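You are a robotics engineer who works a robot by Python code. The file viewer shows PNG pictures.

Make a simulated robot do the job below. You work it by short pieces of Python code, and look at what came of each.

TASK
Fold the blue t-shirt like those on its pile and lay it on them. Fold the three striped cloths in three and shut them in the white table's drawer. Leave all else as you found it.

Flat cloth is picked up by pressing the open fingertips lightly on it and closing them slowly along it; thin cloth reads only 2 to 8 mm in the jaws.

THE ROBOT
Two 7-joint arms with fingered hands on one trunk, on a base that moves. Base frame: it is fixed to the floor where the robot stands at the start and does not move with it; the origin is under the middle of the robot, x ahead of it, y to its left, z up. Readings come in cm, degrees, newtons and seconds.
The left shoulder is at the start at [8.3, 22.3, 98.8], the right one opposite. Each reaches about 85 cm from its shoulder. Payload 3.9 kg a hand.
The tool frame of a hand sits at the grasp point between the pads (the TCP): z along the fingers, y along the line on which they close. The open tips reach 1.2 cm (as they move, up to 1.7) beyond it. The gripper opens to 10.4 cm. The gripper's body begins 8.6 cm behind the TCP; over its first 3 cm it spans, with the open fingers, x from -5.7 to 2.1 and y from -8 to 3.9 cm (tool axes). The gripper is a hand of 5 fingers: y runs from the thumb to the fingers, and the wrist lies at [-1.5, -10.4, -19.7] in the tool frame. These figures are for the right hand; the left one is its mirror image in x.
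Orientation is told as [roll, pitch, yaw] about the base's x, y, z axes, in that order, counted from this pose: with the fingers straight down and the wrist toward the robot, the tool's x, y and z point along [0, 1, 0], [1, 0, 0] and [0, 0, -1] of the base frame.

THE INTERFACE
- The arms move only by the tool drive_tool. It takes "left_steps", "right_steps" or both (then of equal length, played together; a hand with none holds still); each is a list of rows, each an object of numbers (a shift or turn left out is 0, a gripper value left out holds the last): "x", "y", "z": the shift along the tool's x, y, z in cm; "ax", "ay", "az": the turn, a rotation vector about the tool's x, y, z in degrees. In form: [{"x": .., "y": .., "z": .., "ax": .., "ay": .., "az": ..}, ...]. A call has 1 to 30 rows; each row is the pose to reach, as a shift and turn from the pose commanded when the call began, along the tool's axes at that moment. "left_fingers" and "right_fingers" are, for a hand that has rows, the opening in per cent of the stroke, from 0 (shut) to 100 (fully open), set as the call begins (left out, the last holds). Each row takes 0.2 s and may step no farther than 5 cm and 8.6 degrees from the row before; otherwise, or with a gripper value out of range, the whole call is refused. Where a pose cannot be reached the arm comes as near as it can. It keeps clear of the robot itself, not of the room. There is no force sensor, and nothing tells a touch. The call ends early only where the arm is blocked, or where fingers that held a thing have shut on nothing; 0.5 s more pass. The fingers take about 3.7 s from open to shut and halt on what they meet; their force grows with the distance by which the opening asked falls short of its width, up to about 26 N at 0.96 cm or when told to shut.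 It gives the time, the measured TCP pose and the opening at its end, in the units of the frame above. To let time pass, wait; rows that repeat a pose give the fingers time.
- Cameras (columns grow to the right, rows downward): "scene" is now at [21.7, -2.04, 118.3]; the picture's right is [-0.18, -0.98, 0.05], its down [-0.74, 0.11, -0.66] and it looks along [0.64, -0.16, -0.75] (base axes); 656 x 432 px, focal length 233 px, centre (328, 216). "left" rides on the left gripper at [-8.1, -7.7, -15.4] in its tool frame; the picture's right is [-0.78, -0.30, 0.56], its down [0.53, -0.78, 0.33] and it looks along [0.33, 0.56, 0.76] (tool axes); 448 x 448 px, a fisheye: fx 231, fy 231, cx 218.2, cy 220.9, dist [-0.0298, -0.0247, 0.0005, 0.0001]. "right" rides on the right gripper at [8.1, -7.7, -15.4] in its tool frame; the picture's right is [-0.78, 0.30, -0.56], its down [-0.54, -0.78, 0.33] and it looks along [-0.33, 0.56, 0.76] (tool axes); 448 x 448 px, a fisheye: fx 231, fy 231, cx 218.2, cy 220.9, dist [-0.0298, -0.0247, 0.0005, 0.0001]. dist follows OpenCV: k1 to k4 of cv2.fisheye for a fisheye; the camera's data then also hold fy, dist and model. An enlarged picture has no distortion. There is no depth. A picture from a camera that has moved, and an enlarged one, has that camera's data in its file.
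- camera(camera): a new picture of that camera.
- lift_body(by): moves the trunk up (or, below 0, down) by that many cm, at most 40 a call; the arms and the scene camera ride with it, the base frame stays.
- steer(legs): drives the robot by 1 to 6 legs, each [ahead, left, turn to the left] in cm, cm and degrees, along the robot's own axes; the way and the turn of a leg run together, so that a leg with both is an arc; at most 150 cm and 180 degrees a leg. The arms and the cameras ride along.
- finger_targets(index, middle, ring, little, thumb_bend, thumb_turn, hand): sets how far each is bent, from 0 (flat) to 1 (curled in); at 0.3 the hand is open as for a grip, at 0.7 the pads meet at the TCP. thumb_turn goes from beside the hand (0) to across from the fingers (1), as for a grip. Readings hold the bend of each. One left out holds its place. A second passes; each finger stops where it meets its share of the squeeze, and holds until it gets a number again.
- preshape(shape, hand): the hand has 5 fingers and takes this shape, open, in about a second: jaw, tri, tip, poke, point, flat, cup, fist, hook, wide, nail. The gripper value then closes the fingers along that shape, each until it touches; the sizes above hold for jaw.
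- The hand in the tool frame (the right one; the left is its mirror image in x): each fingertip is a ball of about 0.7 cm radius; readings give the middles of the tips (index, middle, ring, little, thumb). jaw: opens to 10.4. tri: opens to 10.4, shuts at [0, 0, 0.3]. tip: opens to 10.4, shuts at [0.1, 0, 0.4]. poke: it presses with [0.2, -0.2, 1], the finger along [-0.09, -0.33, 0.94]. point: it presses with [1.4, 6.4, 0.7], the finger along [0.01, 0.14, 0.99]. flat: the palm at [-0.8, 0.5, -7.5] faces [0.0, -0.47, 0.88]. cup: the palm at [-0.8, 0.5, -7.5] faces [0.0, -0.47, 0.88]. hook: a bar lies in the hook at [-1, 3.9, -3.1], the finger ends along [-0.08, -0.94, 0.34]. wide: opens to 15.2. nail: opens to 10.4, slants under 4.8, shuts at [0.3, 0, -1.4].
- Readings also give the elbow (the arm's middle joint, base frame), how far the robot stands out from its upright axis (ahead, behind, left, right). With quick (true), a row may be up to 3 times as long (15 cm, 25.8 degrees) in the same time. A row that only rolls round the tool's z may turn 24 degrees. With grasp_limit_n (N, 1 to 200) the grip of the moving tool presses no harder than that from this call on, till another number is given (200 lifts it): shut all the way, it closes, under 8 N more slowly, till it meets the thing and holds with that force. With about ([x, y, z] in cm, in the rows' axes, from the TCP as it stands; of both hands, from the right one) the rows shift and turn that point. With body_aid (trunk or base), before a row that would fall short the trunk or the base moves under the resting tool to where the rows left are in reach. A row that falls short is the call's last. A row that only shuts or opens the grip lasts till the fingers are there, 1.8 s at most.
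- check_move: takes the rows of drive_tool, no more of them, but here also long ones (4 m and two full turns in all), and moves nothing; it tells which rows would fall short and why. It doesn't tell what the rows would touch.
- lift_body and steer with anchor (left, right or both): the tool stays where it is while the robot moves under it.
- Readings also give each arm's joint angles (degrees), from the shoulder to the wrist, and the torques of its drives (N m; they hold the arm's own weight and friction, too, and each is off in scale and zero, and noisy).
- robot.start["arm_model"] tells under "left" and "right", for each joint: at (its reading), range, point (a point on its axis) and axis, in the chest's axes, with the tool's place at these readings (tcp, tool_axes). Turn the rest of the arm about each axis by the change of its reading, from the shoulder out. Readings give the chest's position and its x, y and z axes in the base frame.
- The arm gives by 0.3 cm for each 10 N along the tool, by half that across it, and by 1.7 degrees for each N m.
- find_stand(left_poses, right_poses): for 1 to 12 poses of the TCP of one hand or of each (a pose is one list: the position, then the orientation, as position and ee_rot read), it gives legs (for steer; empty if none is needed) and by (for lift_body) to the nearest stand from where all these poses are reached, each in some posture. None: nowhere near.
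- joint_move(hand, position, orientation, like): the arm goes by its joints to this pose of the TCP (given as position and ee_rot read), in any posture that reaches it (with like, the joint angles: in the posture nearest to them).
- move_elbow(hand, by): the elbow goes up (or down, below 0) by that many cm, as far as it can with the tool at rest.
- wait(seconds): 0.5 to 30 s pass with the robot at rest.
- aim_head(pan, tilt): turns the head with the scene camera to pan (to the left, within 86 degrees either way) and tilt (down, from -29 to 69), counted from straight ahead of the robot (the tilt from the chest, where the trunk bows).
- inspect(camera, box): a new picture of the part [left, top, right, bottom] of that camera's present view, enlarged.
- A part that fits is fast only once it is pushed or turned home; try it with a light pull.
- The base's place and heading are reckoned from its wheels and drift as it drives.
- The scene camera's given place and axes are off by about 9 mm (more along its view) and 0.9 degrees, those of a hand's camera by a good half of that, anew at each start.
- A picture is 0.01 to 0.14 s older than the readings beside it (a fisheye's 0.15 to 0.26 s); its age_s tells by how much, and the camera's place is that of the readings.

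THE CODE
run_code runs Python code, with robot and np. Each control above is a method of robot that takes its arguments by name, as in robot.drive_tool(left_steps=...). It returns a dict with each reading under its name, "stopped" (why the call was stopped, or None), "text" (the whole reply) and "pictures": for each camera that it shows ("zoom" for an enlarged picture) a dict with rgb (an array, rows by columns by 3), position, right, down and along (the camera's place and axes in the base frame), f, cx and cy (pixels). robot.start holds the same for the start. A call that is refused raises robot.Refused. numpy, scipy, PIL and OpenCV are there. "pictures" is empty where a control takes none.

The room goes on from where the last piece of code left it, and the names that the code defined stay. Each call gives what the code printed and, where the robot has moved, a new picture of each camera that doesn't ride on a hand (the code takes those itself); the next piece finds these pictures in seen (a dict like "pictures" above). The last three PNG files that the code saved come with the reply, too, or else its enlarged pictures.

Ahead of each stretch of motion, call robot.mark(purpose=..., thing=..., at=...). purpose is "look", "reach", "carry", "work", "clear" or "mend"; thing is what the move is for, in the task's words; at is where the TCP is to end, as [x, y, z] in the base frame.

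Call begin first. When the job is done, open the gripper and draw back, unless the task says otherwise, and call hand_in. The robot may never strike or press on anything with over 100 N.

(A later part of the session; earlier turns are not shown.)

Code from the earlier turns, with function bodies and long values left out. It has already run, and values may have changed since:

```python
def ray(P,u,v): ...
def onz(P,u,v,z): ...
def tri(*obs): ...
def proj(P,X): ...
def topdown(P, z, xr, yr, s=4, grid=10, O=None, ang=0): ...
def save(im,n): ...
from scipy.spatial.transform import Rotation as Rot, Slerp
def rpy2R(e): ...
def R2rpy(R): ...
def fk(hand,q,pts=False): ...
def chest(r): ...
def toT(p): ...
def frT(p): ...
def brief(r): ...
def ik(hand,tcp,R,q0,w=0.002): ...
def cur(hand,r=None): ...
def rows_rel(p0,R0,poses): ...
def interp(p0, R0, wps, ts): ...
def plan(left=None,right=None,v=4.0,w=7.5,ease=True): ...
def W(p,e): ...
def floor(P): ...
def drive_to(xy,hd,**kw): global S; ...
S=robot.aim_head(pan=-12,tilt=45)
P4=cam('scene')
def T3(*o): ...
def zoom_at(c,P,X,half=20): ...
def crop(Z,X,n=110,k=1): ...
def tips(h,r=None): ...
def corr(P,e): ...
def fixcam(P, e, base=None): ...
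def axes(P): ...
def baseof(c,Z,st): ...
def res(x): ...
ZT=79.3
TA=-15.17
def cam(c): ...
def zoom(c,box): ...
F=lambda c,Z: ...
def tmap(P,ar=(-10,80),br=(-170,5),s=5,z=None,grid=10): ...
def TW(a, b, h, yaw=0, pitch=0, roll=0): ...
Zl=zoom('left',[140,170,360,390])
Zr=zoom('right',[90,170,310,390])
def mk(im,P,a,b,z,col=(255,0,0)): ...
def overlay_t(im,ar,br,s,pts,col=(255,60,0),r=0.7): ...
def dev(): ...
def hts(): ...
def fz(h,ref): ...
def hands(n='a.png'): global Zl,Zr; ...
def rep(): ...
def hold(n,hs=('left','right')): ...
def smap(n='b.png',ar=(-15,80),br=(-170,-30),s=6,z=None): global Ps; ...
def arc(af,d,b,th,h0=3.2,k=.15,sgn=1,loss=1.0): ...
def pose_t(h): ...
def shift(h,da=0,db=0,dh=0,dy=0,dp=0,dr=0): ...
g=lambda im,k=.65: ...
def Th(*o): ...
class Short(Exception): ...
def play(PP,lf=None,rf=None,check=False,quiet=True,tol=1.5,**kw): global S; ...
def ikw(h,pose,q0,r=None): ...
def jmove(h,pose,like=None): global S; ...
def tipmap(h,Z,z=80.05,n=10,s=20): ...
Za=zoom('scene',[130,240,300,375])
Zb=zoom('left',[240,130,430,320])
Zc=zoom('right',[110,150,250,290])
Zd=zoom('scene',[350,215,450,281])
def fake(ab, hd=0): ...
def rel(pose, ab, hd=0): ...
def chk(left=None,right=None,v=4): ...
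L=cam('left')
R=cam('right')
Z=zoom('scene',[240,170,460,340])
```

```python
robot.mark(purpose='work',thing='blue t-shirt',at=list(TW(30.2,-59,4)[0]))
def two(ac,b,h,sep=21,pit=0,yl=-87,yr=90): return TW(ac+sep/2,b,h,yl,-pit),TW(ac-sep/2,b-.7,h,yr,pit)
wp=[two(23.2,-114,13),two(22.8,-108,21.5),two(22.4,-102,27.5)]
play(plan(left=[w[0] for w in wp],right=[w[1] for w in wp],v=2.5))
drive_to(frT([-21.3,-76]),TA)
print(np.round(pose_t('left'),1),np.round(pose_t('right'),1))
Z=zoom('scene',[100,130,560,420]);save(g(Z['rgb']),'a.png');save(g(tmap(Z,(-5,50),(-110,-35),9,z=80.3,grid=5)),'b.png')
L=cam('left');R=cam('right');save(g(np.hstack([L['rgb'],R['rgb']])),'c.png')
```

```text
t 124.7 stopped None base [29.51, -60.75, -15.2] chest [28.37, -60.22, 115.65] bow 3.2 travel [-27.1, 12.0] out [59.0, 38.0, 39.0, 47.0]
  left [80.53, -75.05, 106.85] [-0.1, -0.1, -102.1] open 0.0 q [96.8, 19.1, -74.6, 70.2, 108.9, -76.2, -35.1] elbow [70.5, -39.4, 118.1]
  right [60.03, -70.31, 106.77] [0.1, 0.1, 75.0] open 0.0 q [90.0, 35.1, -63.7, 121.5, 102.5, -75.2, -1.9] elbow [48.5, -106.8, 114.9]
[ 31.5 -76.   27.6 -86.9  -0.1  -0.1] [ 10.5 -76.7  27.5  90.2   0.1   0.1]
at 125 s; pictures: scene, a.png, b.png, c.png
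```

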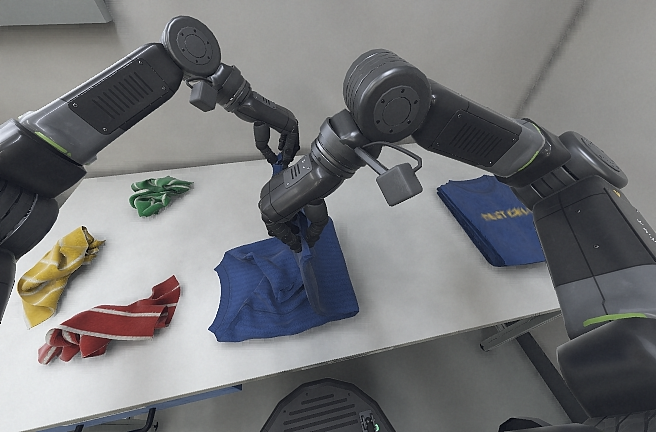

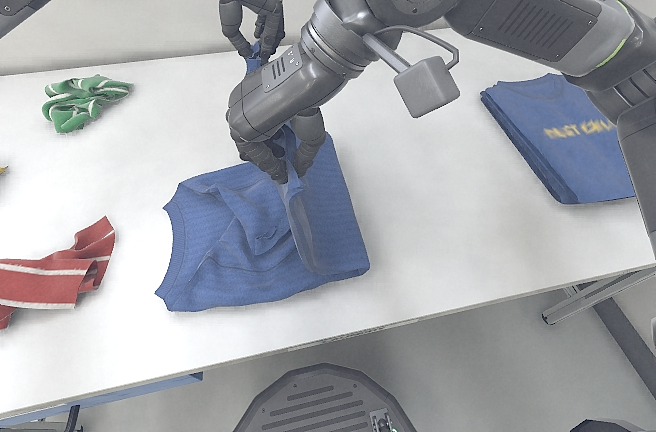

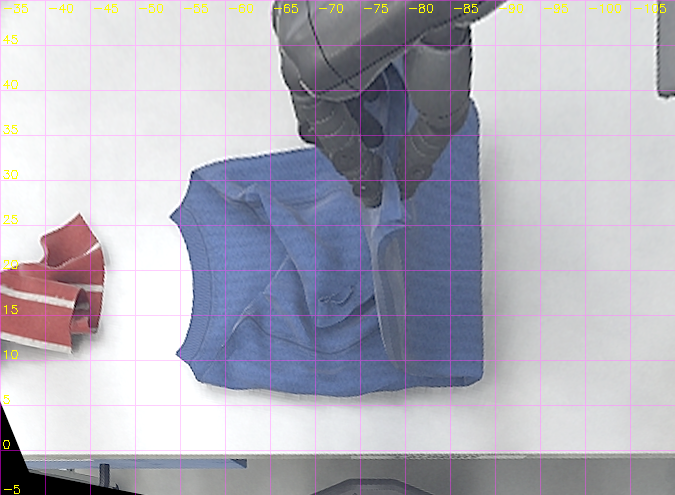

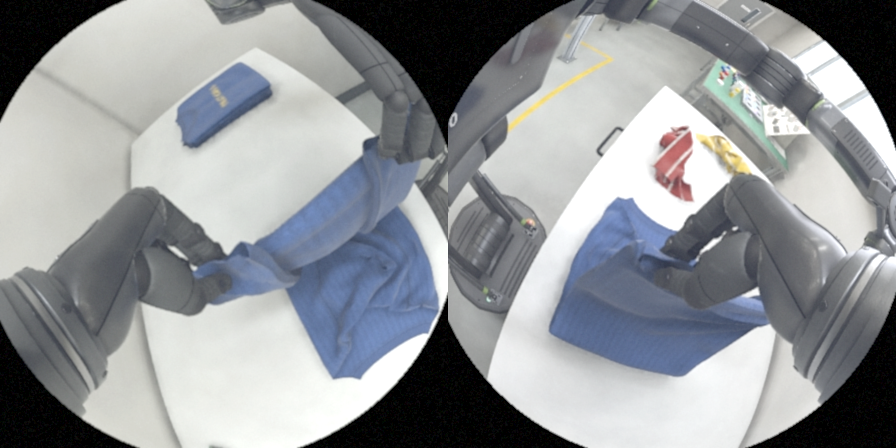

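```python
wp=[two(20.3,-68.3,19.5,pit=5),two(19.6,-62.2,11.5,pit=12),two(19.3,-59,6.5,pit=20),two(19.2,-58.2,4.3,pit=25)]
play(plan(left=[w[0] for w in wp],right=[w[1] for w in wp],v=[2.5,2.2,1.6,1.2]),quiet=False)
Z=zoom('scene',[150,170,450,380]);save(g(Z['rgb']),'a.png');save(g(tmap(Z,(-5,50),(-110,-35),9,z=80.8,grid=5)),'b.png')
L=cam('left');R=cam('right');save(g(np.hstack([L['rgb'],R['rgb']])),'c.png')
```

```text
t 132.4 stopped None base [29.51, -60.76, -15.3] chest [28.36, -60.04, 115.66] bow 3.1 travel [-27.1, 12.0] out [57.0, 38.0, 52.0, 28.0]
  left [83.31, -57.52, 83.63] [0.0, -25.0, -102.1] open 0.0 q [57.1, 44.4, -62.0, 70.7, 128.4, -65.0, -84.6] elbow [63.29, -24.2, 101.8]
  right [62.97, -52.76, 83.61] [0.0, 25.1, 74.9] open 0.0 q [77.4, -8.9, -92.3, 87.8, 72.9, -77.7, 7.2] elbow [57.8, -84.0, 106.8]
at 132 s; pictures: scene, a.png, b.png, c.png
```

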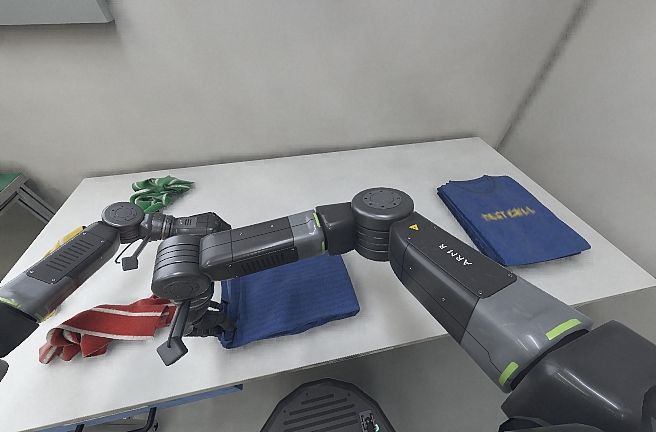

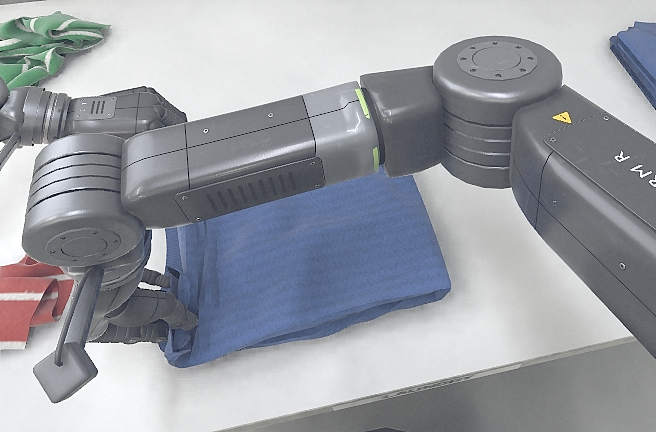

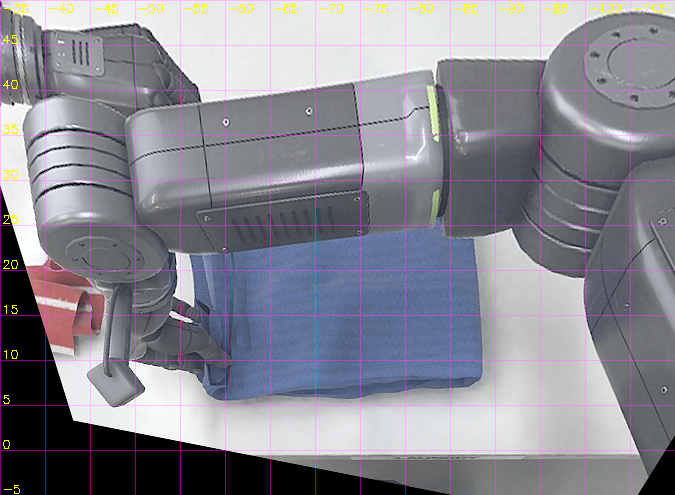

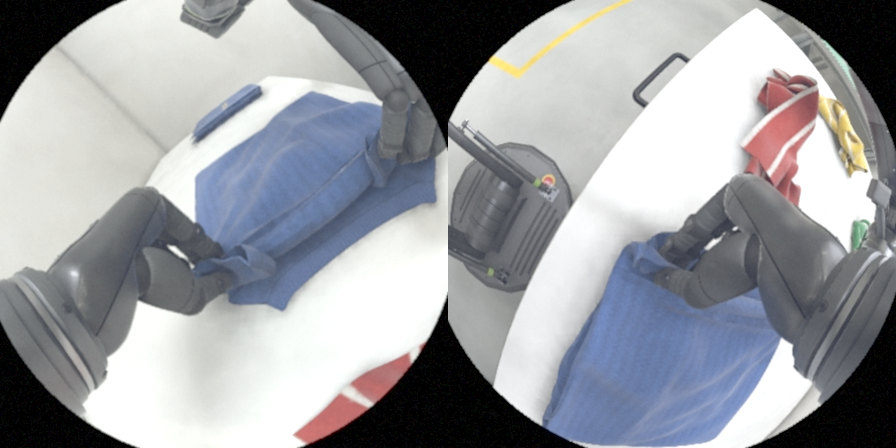

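```python
w=two(19.3,-56.8,4.3,pit=27)
play(plan(left=[w[0]],right=[w[1]],v=1))
robot.mark(purpose='clear',thing='blue t-shirt',at=list(TW(29.8,-50,11)[0]))
play(hold(4),lf=45,rf=45)
w1=two(19.3,-54,5.5,pit=22)
play(plan(left=[w1[0],TW(32,-48,12,-90,0)],right=[w1[1],TW(9,-60,13,70,10)],v=[1.2,2.5]),quiet=False)
Z=zoom('scene',[150,170,450,380]);save(g(Z['rgb']),'a.png');save(g(tmap(Z,(-5,50),(-110,-35),9,z=80.8,grid=5)),'b.png')
L=cam('left');R=cam('right');save(g(np.hstack([L['rgb'],R['rgb']])),'c.png')
```

```text
t 137.1 stopped None base [29.51, -60.76, -15.3] chest [28.4, -60.02, 115.65] bow 3.2 travel [-27.1, 12.0] out [60.0, 38.0, 53.0, 28.0]
  left [88.24, -48.17, 91.27] [0.1, 0.2, -105.2] open 4.49 q [77.1, 47.4, -69.5, 68.1, 111.7, -82.2, -73.0] elbow [65.9, -23.7, 109.7]
  right [62.98, -53.83, 92.34] [-0.2, 10.0, 54.8] open 4.69 q [81.0, 1.8, -82.9, 107.5, 64.9, -77.5, 34.4] elbow [57.4, -90.2, 108.9]
at 137 s; pictures: scene, a.png, b.png, c.png
```

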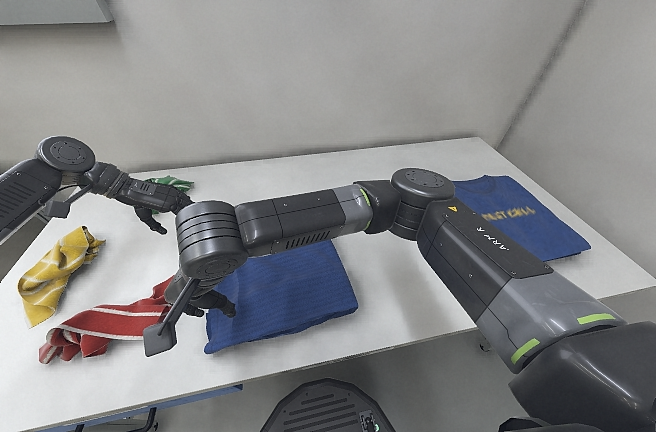

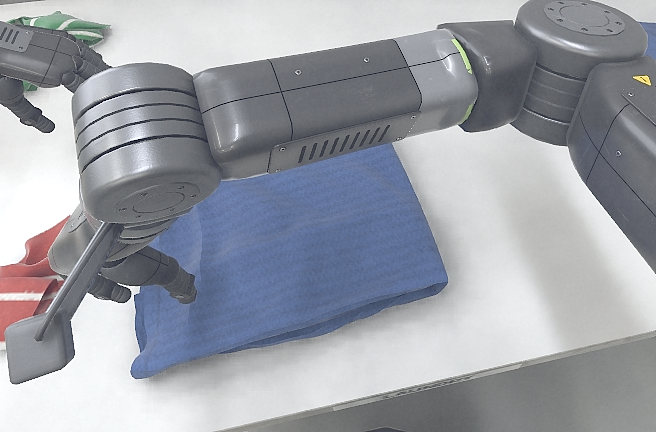

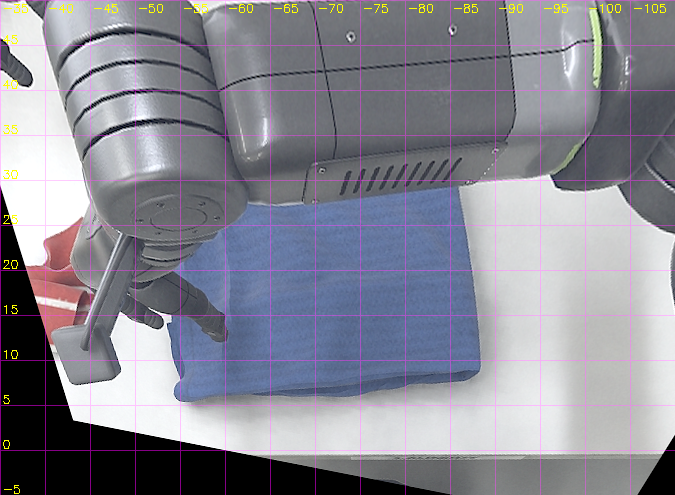

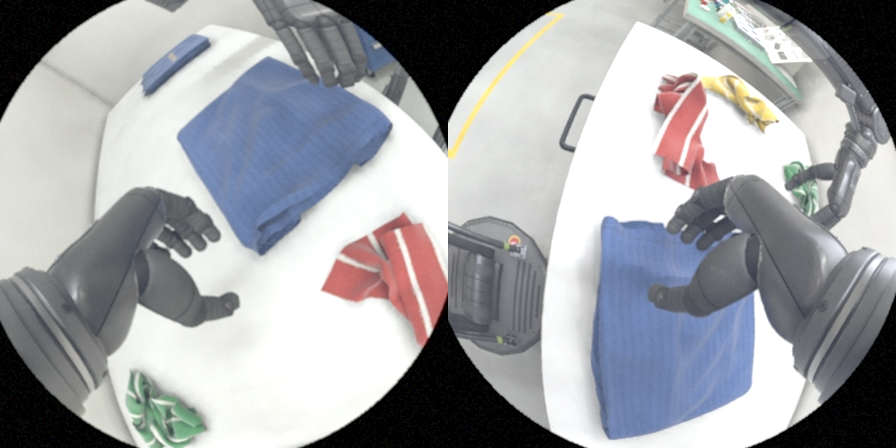

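```python
Za=zoom('left',[165,45,405,285]);Zb=zoom('left',[235,100,405,270]);Zc=zoom('right',[130,190,260,320])
save(g(tmap(Za,(-2,42),(-95,-42),12,z=81,grid=5)),'a.png');save(np.hstack([g(Zb['rgb']),g(Zc['rgb'])]),'b.png')
Ps=cam('scene');print([toT(onz(Ps,u,v,0)) for u,v in((483,343),)])
for P,pp in((F('scene',P4),[(520,392),(500,365),(470,320)]),): print('wall',[toT(onz(P,u+14,v-5,0)).round(0) for u,v in pp],[toT(onz(P,u-12,v,0)).round(0) for u,v in pp])
```

```text
[array([   6.44, -164.13,    0.  ])]
wall [array([ -26., -196.,    0.]), array([ -14., -195.,    0.]), array([   8., -194.,    0.])] [array([ -25., -183.,    0.]), array([ -14., -180.,    0.]), array([   9., -178.,    0.])]
at 137 s; pictures: a.png, b.png
```

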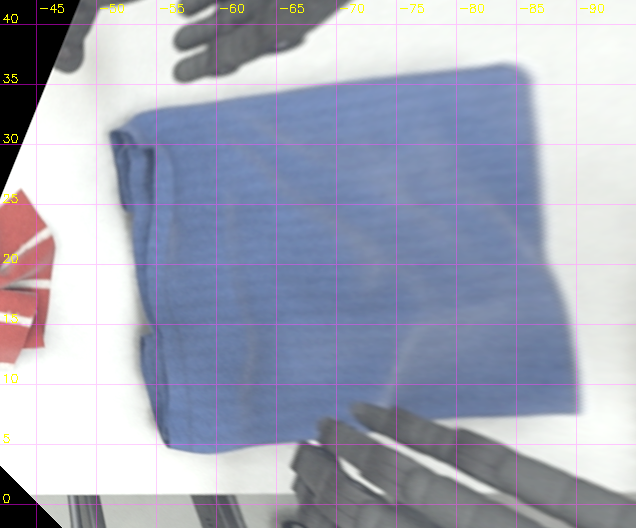

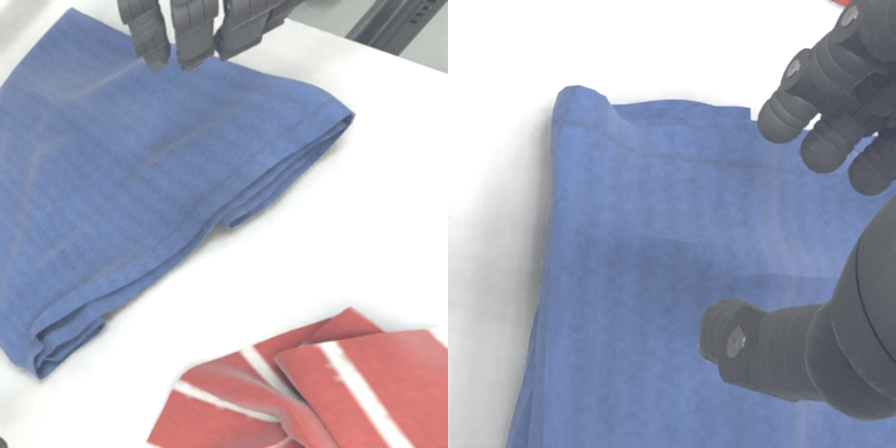

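```python
for B,hd,yr in (((-24,-38),-20,-70),((-25,-44),-20,-65),((-25,-44),-30,-72),((-25,-50),-30,-65)):
    print(B,hd,yr)
    Lw=[rel(TW(29,-55,14,-100),B,hd),rel(TW(29,-55,1.5,-100),B,hd),rel(TW(30,-68,20,-100),B,hd),rel(TW(30,-76,38,-95),B,hd)]
    Rw=[rel(TW(10,-57,14,yr),B,hd),rel(TW(10,-57,1.5,yr),B,hd),rel(TW(11,-70,20,yr),B,hd),rel(TW(11,-78,38,yr+5),B,hd)]
    chk(Lw,Rw)
```

```text
(-24, -38) -20 -70
left hand would fall short: row 26, 27, 28, 29, 30 (row 26: joint 4 at its end (1 is at the shoulder); short by 2.1 cm and 0.0 degrees; no clear posture reaches the last pose from here; it does with the base 20.0 cm ahead and 0.0 to the left; with body_aid the robot looks for a place from which the rows are in reach)
(-25, -44) -20 -65
left hand would fall short: row 28, 29, 30 (row 28: the arm is stretched; short by 2.0 cm and 0.0 degrees; no clear posture reaches the last pose from here; it does with the base 10.0 cm ahead and 0.0 to the left; it does with the tool turned by [-21.0, -21.0, 0.0] degrees about the base axes; with body_aid the robot looks for a place from which the rows are in reach)
(-25, -44) -30 -72
every row is in reach
(-25, -50) -30 -65
every row is in reach
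at 137 s; pictures: scene
```

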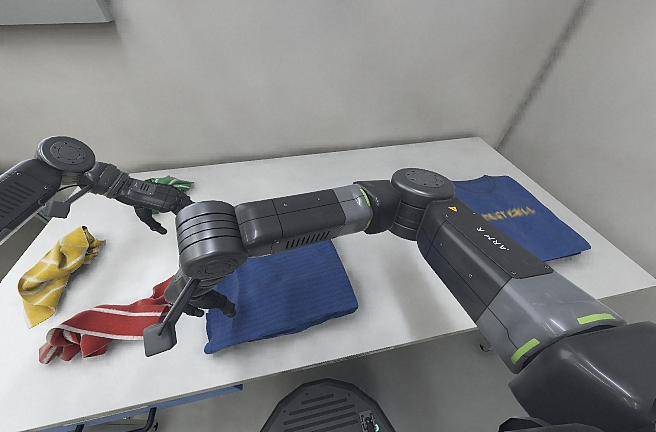

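```python
B,hd=(-25,-44),-30
robot.mark(purpose='reach',thing='blue t-shirt',at=list(TW(10,-56.5,2.5)[0]))
play(plan(left=[rel(TW(29,-55,12,-98),B,hd)],right=[rel(TW(10,-56.5,12,-70),B,hd)],v=4.2,w=8),lf=56,rf=56)
drive_to(frT(B),TA+hd)
print(np.round(pose_t('left'),1),np.round(pose_t('right'),1))
hands('c.png');save(np.hstack([tipmap('left',Zl,z=81),tipmap('right',Zr,z=81)]),'b.png')
L=cam('left');R=cam('right');save(g(np.hstack([L['rgb'],R['rgb']])),'a.png')
```

```text
t 142.9 stopped None base [34.2, -29.04, -44.6] chest [33.52, -28.1, 115.62] bow 3.2 travel [-27.1, 12.0] out [59.0, 38.0, 53.0, 28.0]
  left [83.5, -53.58, 91.31] [-0.1, 0.1, -112.6] open 5.61 q [77.6, 47.4, -74.8, 89.6, 98.1, -61.3, -31.9] elbow [84.1, -14.5, 109.7]
  right [64.81, -50.31, 91.31] [-0.1, 0.0, -84.6] open 5.74 q [91.7, -4.9, -96.7, 103.1, 66.7, -115.3, 144.8] elbow [47.1, -66.0, 114.5]
[ 28.8 -54.5  12.  -97.4   0.1  -0.1] [  9.9 -56.2  12.  -69.4   0.   -0.1]
at 143 s; pictures: scene, c.png, b.png, a.png
```

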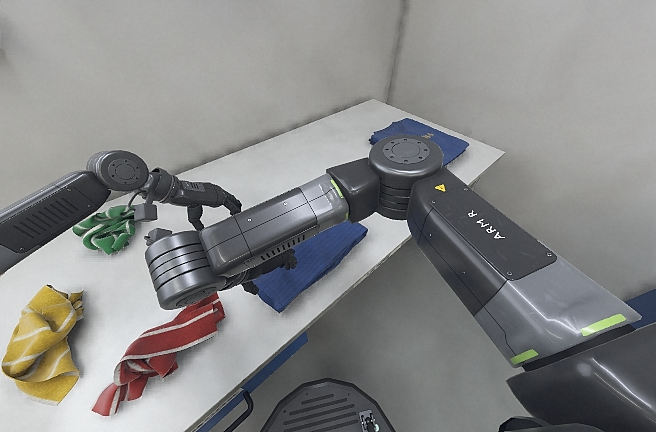

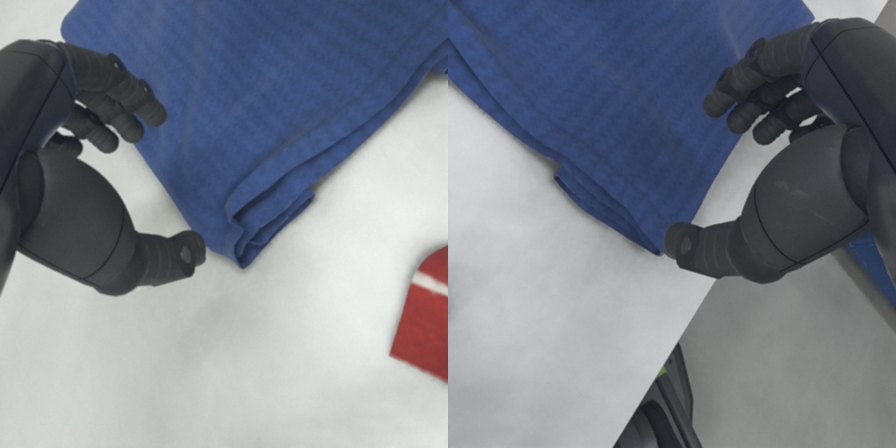

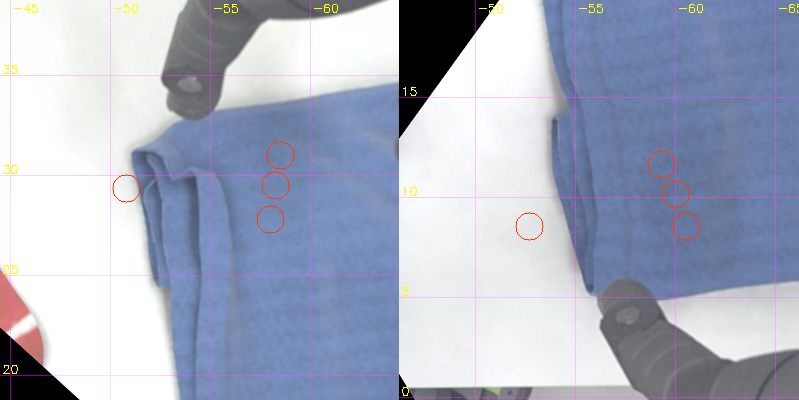

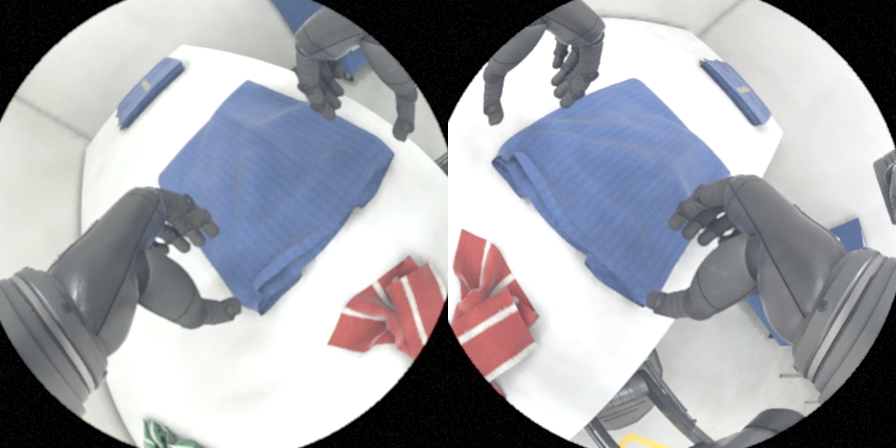

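```python
Za=zoom('right',[330,200,448,400]);Zb=zoom('scene',[560,260,656,360])
save(g(Za['rgb']),'a.png');save(g(Zb['rgb']),'b.png')
print(toT(onz(cam('scene'),630,300,0)),toT(onz(R,850-448,225,0)),toT(onz(R,780-448,335,0)))
print(tri((cam('scene'),640,296),(R,858-448,222)))
Lw=[TW(28.8,-55,5,-95,-7),TW(28.8,-55,1.65,-95,-7)];Rw=[TW(9.6,-57.2,5,-70,-7),TW(9.6,-57.2,1.65,-70,-7)]
chk(Lw+[TW(29.5,-62,14,-93),TW(30,-72,39,-90)],Rw+[TW(10.3,-64,14,-66),TW(10.8,-74,39,-60)])
```

```text
[ -89.72 -223.91    0.  ] [-493.34 -816.03    0.  ] [-151.01 -156.2     0.  ]
(array([ 10.5, -87.2,  98.8]), [6.86, 6.86])
every row is in reach
at 143 s; pictures: scene, a.png, b.png
```

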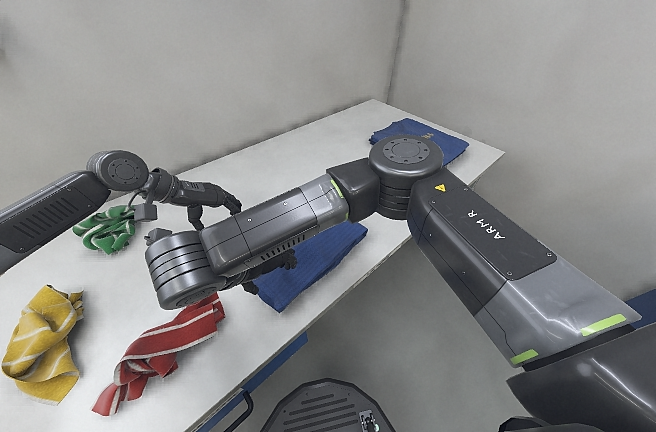

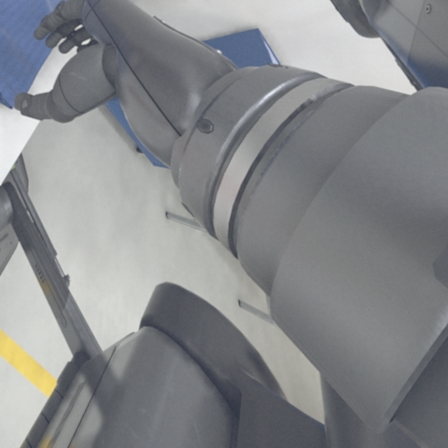

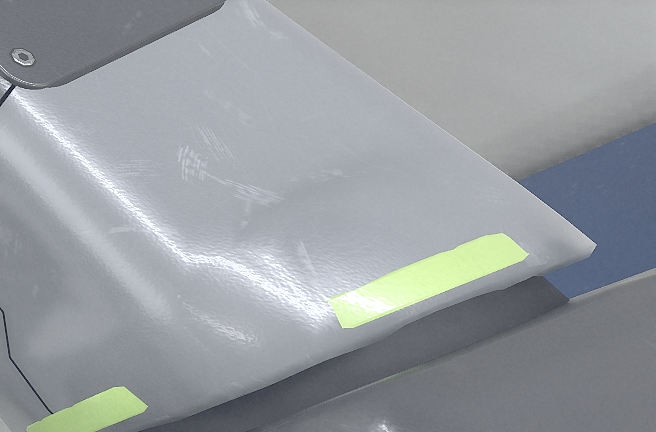

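```python
play(plan(left=[TW(28.8,-55,5,-95,-7),TW(28.8,-55,1.7,-95,-7)],right=[TW(9.6,-57.2,5,-70,-7),TW(9.6,-57.2,1.7,-70,-7)],v=[2,.8]),lf=66,rf=62);ref=S;rep()
play(hold(12),lf=0,rf=0);rep()
robot.mark(purpose='carry',thing='blue t-shirt',at=list(TW(29.3,-56,10)[0]))
play(plan(left=[TW(29.3,-56,9,-94,-4)],right=[TW(9.6,-58,9,-69,-4)],v=1.3));rep()
hands('b.png');L=cam('left');R=cam('right');save(g(np.hstack([L['rgb'],R['rgb']])),'c.png')
Z=zoom('scene',[180,190,400,340]);save(g(Z['rgb']),'a.png')
```

```text
{'left': 2.33, 'right': 2.32} {'left': array([0.09, 0.18, 0.63]), 'right': array([0.07, 0.23, 0.62])} [0. 0. 0.] [0. 0. 0.] 
  tips [1.06, 4.16, 0.43] [0.04, -4.41, 0.34] [-1.12, 3.99, 0.39] [0.08, -3.94, 0.31] open 6.9 6.3
{'left': 2.27, 'right': 2.31} {'left': array([-0.03,  0.16,  0.57]), 'right': array([0.24, 0.18, 0.61])} [1.7 0.8 1.9] [-3.8  0.5  1.3] 
  tips [1.12, 1.21, 0.35] [-0.09, -0.52, 0.01] [-1.05, 1.18, 0.29] [-0.12, -0.7, 0.12] open 0.82 0.59
{'left': 9.05, 'right': 9.08} {'left': array([0.08, 0.22, 0.05]), 'right': array([0.09, 0.13, 0.08])} [ 0.4 -1.5 10. ] [ 0.2 -0.5 12.8] 
  tips [1.05, 1.18, 0.27] [0.02, -0.51, 0.03] [-1.12, 1.12, 0.3] [-0.15, -0.66, 0.17] open 0.63 0.49
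at 153 s; pictures: scene, b.png, c.png, a.png
```

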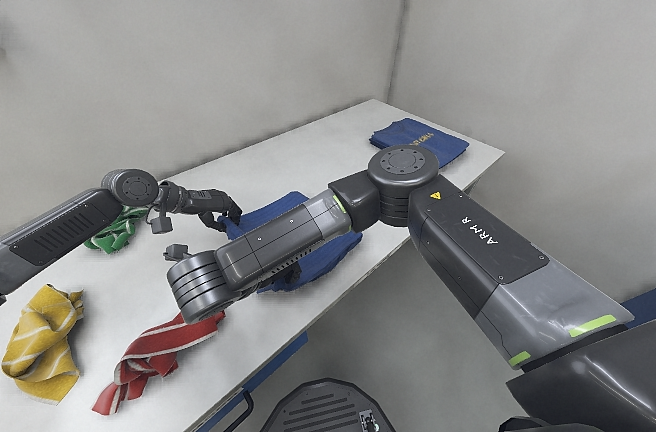

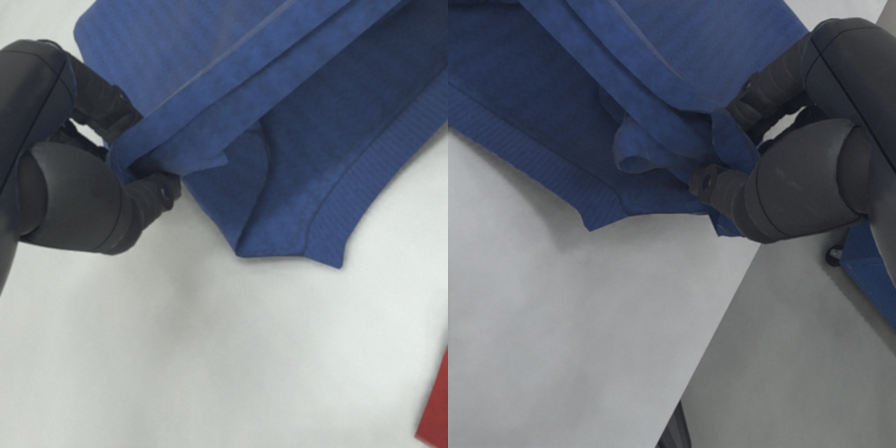

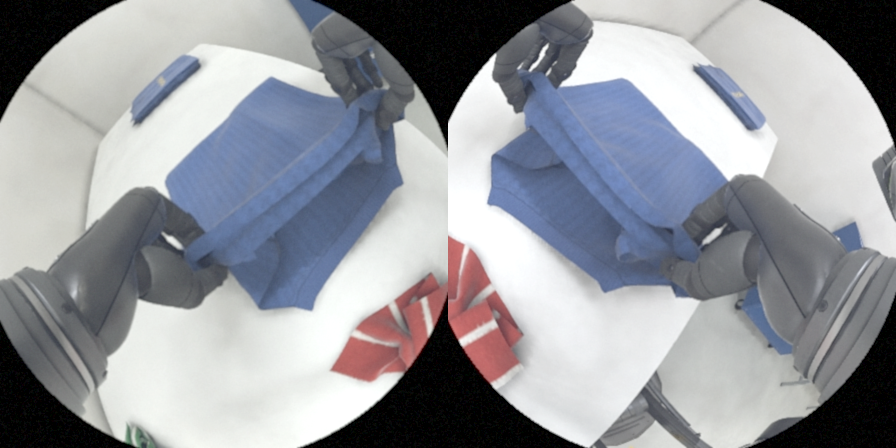

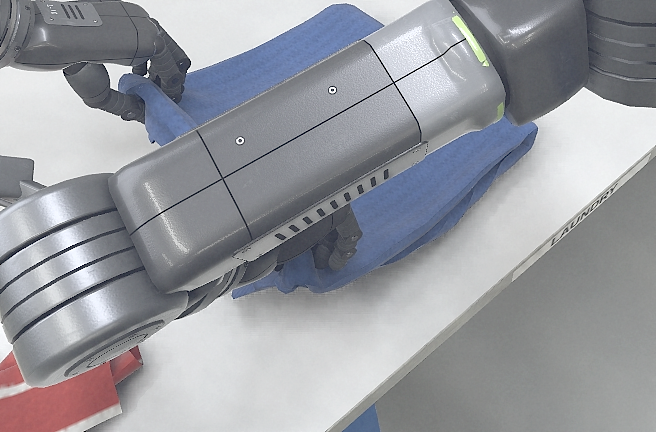

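```python
print('far corner',toT(onz(Zl,238,256,80.4)),'far neck',toT(onz(Zl,343,267,80.2)),'near neck',toT(onz(Zr,590-448,231,80.2)),'near corner',toT(onz(Zr,720-448,235,80.4)))
Za=zoom('left',[150,60,420,330]);Zb=zoom('right',[30,60,300,330])
save(np.hstack([g(tmap(Za,(-2,42),(-92,-42),9,z=80.3,grid=5)),g(tmap(Zb,(-2,42),(-92,-42),9,z=80.3,grid=5))]),'a.png')
print(Th((L,270,77),(R,(720-448),170)),Th((L,167,175),(R,626-448,78)))
```

```text
far corner [ 30.44 -53.16  80.4 ] far neck [ 25.39 -50.13  80.2 ] near neck [ 10.36 -54.84  80.2 ] near corner [  3.51 -61.25  80.4 ]
(array([ 12. , -74.9,   8.7]), [0.09, 0.09]) (array([ 33.8, -77.5,   5.7]), [0.0, 0.0])
at 153 s; pictures: a.png
```

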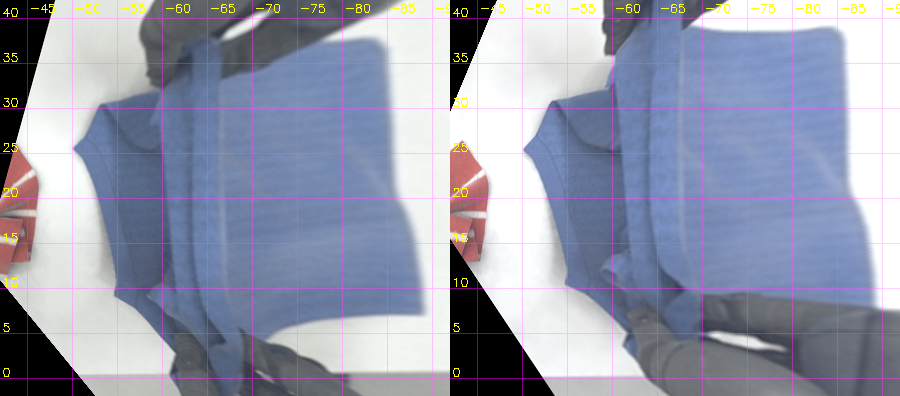

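```python
Za=zoom('left',[320,70,430,200]);Zb=zoom('right',[140,200,270,330]);Zc=zoom('scene',[240,255,330,315])
save(np.hstack([g(Za['rgb'],.55),g(Zb['rgb'],.55)]),'a.png');save(g(Zc['rgb'],.55),'b.png')
```

```text
at 153 s; pictures: a.png, b.png
```

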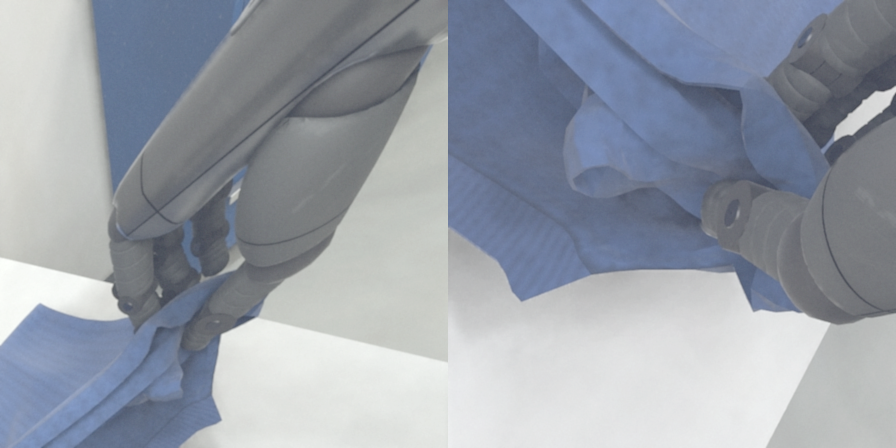

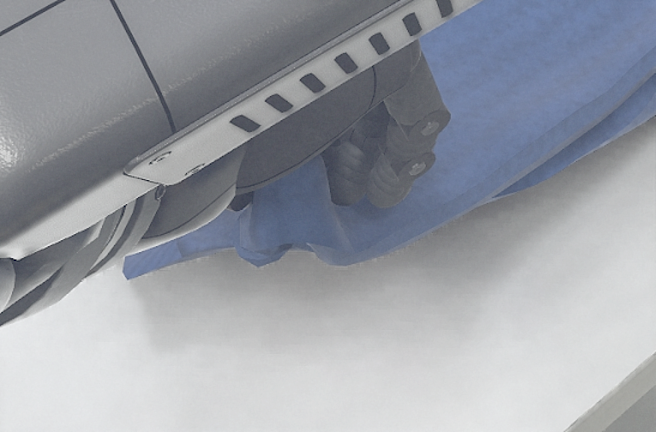

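```python
print('near neck',Th((Zc,126,277),(Zb,75,300),(Za,221,419)))
print('collar seam/shoulder',Th((Zb,590-448,273),(Za,213,398)))
print('corner',Th((Zb,755-448,310),(Zc,262,265)))
print(np.round([toT(p)-[0,0,ZT] for p in tips('right')],1))
Zd=zoom('left',[160,200,330,330]);save(g(Zd['rgb'],.55),'a.png')
```

```text
near neck (array([ 11.2, -53.1,   5.2]), [0.22, 0.11, 0.18])
collar seam/shoulder (array([ 10.3, -55. ,   5.1]), [0.11, 0.11])
corner (array([  7.1, -56.1,   8.6]), [0.09, 0.09])
[[ 10.2 -58.8   8.7]
 [  9.  -59.3   8.9]
 [  7.3 -59.3   9.3]
 [  5.8 -59.8  10.3]
 [  9.3 -57.3   8.9]]
at 153 s; pictures: a.png
```

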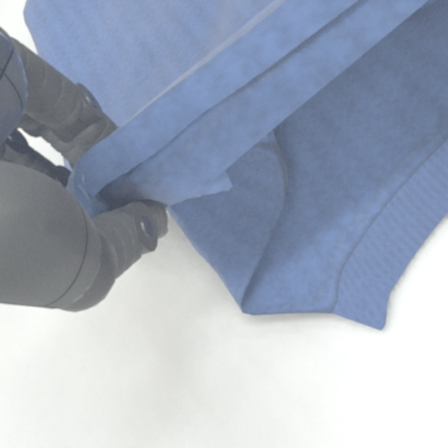

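```python
robot.mark(purpose='mend',thing='blue t-shirt',at=list(TW(28.3,-55.1,2.3)[0]))
play(plan(left=[TW(29,-56.2,4.2,-95,-7)],right=[TW(9.4,-57,3.5,-69,-5)],v=1.5))
play(hold(9,('left',)),lf=64)
hands('b.png');L=cam('left');R=cam('right');save(g(np.hstack([L['rgb'],R['rgb']])),'c.png')
save(np.hstack([tipmap('left',Zl,z=80.3),tipmap('left',Zl,z=81.5)]),'a.png');rep()
```

```text
{'left': 4.19, 'right': 3.52} {'left': array([ 0.08,  0.21, -0.01]), 'right': array([0.11, 0.19, 0.02])} [-1.   0.3 11.2] [ 0.  -0.1 12.7] 
  tips [1.18, 4.02, 0.42] [-0.04, -4.01, 0.29] [-1.12, 1.12, 0.3] [-0.15, -0.66, 0.17] open 6.63 0.49
at 157 s; pictures: scene, b.png, c.png, a.png
```

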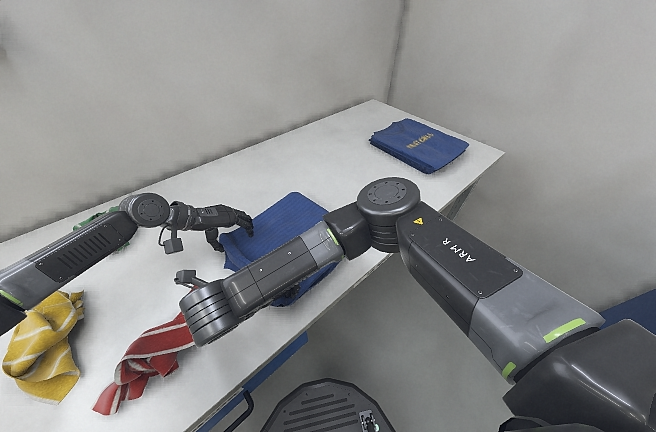

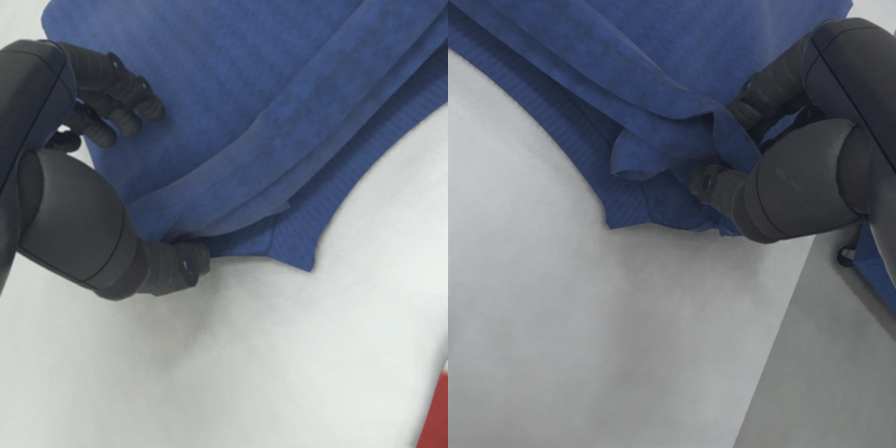

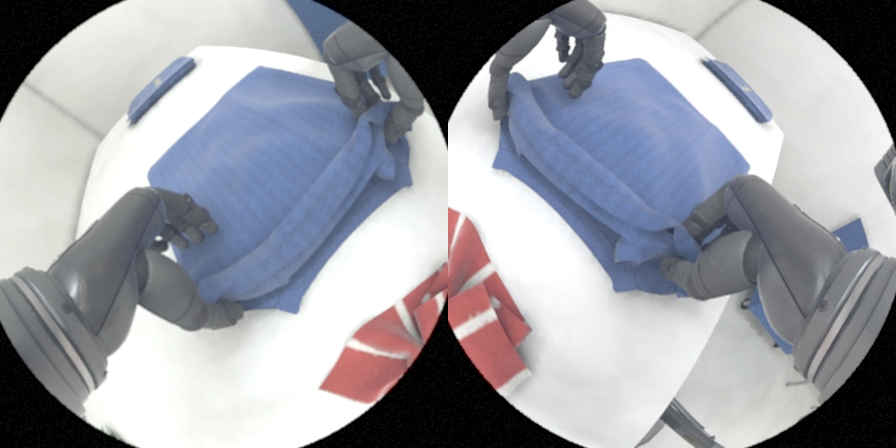

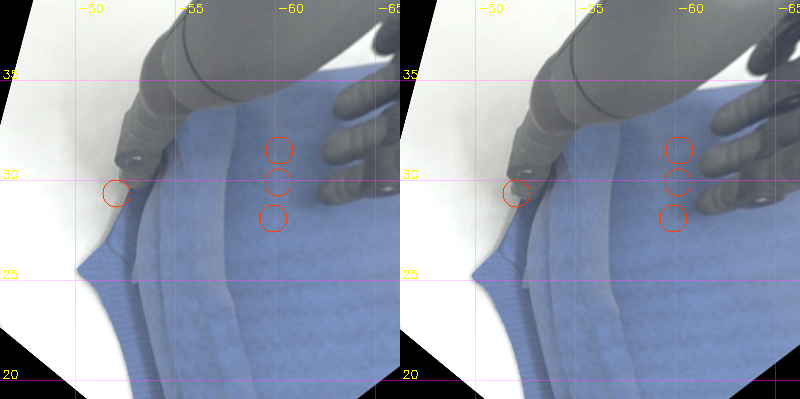

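```python
play(plan(left=[TW(28.4,-55.2,3.2,-97,-6),TW(28.4,-55.2,1.6,-97,-6)],v=.8));rep()
play(hold(12,('left',)),lf=0);rep()
robot.mark(purpose='carry',thing='blue t-shirt',at=list(TW(29.3,-56,12)[0]))
play(plan(left=[TW(29,-56,11,-95,-4)],right=[TW(9.4,-58,11,-69,-4)],v=1.5));rep()
hands('b.png');L=cam('left');R=cam('right');save(g(np.hstack([L['rgb'],R['rgb']])),'c.png')
```

```text
{'left': 2.24, 'right': 3.57} {'left': array([0.08, 0.14, 0.64]), 'right': array([0.05, 0.23, 0.07])} [-1.6 -2.2 -2.1] [ 0.3  0.1 11. ] 
  tips [1.18, 4.02, 0.42] [-0.06, -4.26, 0.33] [-1.12, 1.12, 0.3] [-0.15, -0.66, 0.17] open 6.63 0.49
{'left': 2.24, 'right': 3.58} {'left': array([0.01, 0.01, 0.64]), 'right': array([0.04, 0.19, 0.08])} [ 0.6  2.  -0.2] [-0.7  0.3 13.5] 
  tips [1.14, 1.52, 0.33] [-0.04, -0.39, 0.11] [-1.12, 1.12, 0.3] [-0.15, -0.66, 0.17] open 0.69 0.49
{'left': 10.99, 'right': 11.06} {'left': array([ 0.02,  0.2 , -0.01]), 'right': array([0.1 , 0.19, 0.06])} [-0.6  0.3 12.3] [ 0.  -1.6 13.6] 
  tips [1.16, 1.39, 0.38] [-0.04, -0.39, 0.11] [-1.12, 1.12, 0.3] [-0.15, -0.66, 0.17] open 0.63 0.49
at 166 s; pictures: scene, b.png, c.png
```

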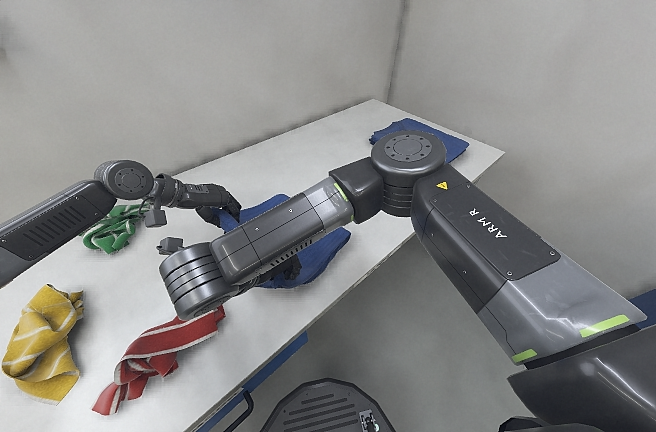

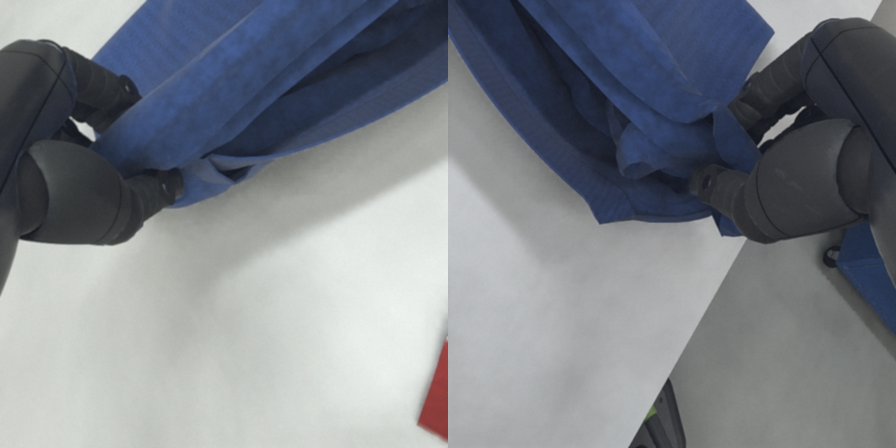

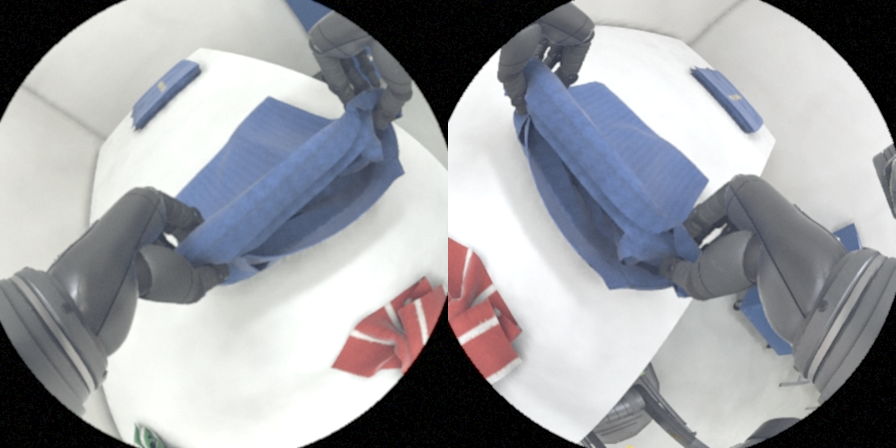

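```python
def pair(ac,bc,h,rot,sep=19.9,yl=-18,yr=22,pit=0):
    # rot: yaw of the packet's facing; hands lie on the line across it
    n=np.array([-np.sin(np.radians(rot)),np.cos(np.radians(rot))])*sep/2
    return TW(ac+n[0],bc+n[1],h,rot+yl,pit),TW(ac-n[0],bc-n[1],h,rot+yr,pit)
wp=[pair(20,-63,22,-83,yl=-13,yr=17),pair(20,-71,39,-78,yl=-15,yr=20),pair(14,-73,40,-55),pair(9,-74,40,-30)]
robot.mark(purpose='carry',thing='blue t-shirt',at=list(TW(44,-131.5,6)[0]))
play(plan(left=[w[0] for w in wp],right=[w[1] for w in wp],v=2.6,w=5),quiet=False)
L=cam('left');R=cam('right');save(g(np.hstack([L['rgb'],R['rgb']])),'c.png')
```

```text
t 172.3 stopped None base [34.2, -29.03, -44.6] chest [33.33, -28.09, 115.63] bow 3.1 travel [-27.1, 12.0] out [50.0, 38.0, 40.0, 55.0]
  left [66.32, -60.01, 119.31] [0.3, -0.3, -63.3] open 0.53 q [120.9, 23.4, -79.6, 99.9, 86.7, -87.5, 60.2] elbow [79.0, -25.7, 130.2]
  right [52.19, -73.97, 119.38] [0.1, -0.1, -23.4] open 0.46 q [126.1, 54.7, -85.8, 108.4, 97.0, -82.6, 36.3] elbow [14.9, -76.9, 126.8]
at 173 s; pictures: scene, c.png
```

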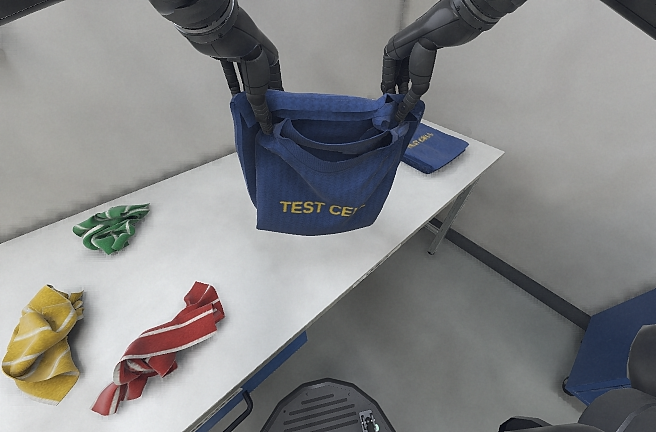

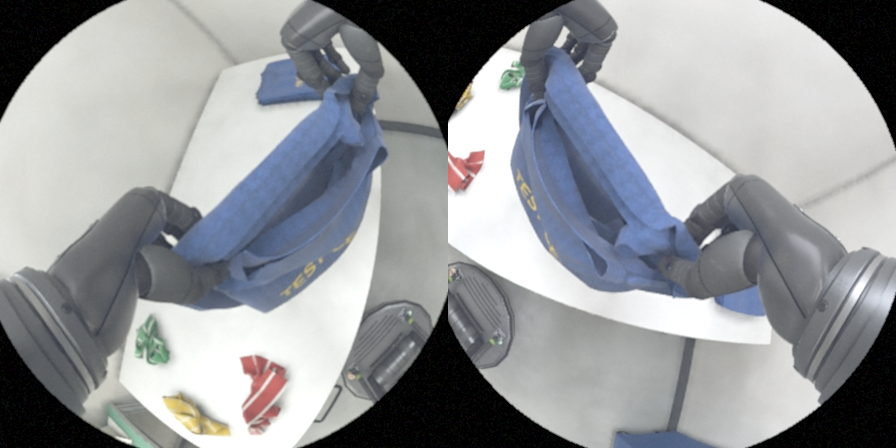

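```python
drive_to(frT([-19.5,-121]),TA)
print(np.round(pose_t('left'),1),np.round(pose_t('right'),1))
Ps=cam('scene');L=cam('left');R=cam('right');save(g(np.hstack([L['rgb'],R['rgb']])),'c.png')
save(np.hstack([g(tmap(P,(-5,60),(-170,-110),6,z=82.5,grid=5)) for P in(Ps,L,R)]),'a.png')
```

```text
t 177.5 stopped None base [19.98, -105.31, -15.9] chest [18.65, -105.14, 115.63] bow 3.1 travel [-27.1, 12.0] out [50.0, 38.0, 40.0, 55.0]
  left [62.88, -117.4, 119.36] [0.2, -0.3, -34.8] open 0.53 q [120.9, 23.5, -79.6, 100.0, 86.7, -87.5, 60.2] elbow [57.6, -81.3, 130.2]
  right [57.1, -136.38, 119.42] [0.0, -0.1, 5.1] open 0.43 q [126.2, 54.6, -85.8, 108.4, 97.0, -82.6, 36.4] elbow [25.8, -156.9, 126.9]
[  25.6 -121.5   40.1  -19.6   -0.3    0.2] [  25.  -141.3   40.1   20.3   -0.1    0. ]
at 178 s; pictures: scene, c.png, a.png
```

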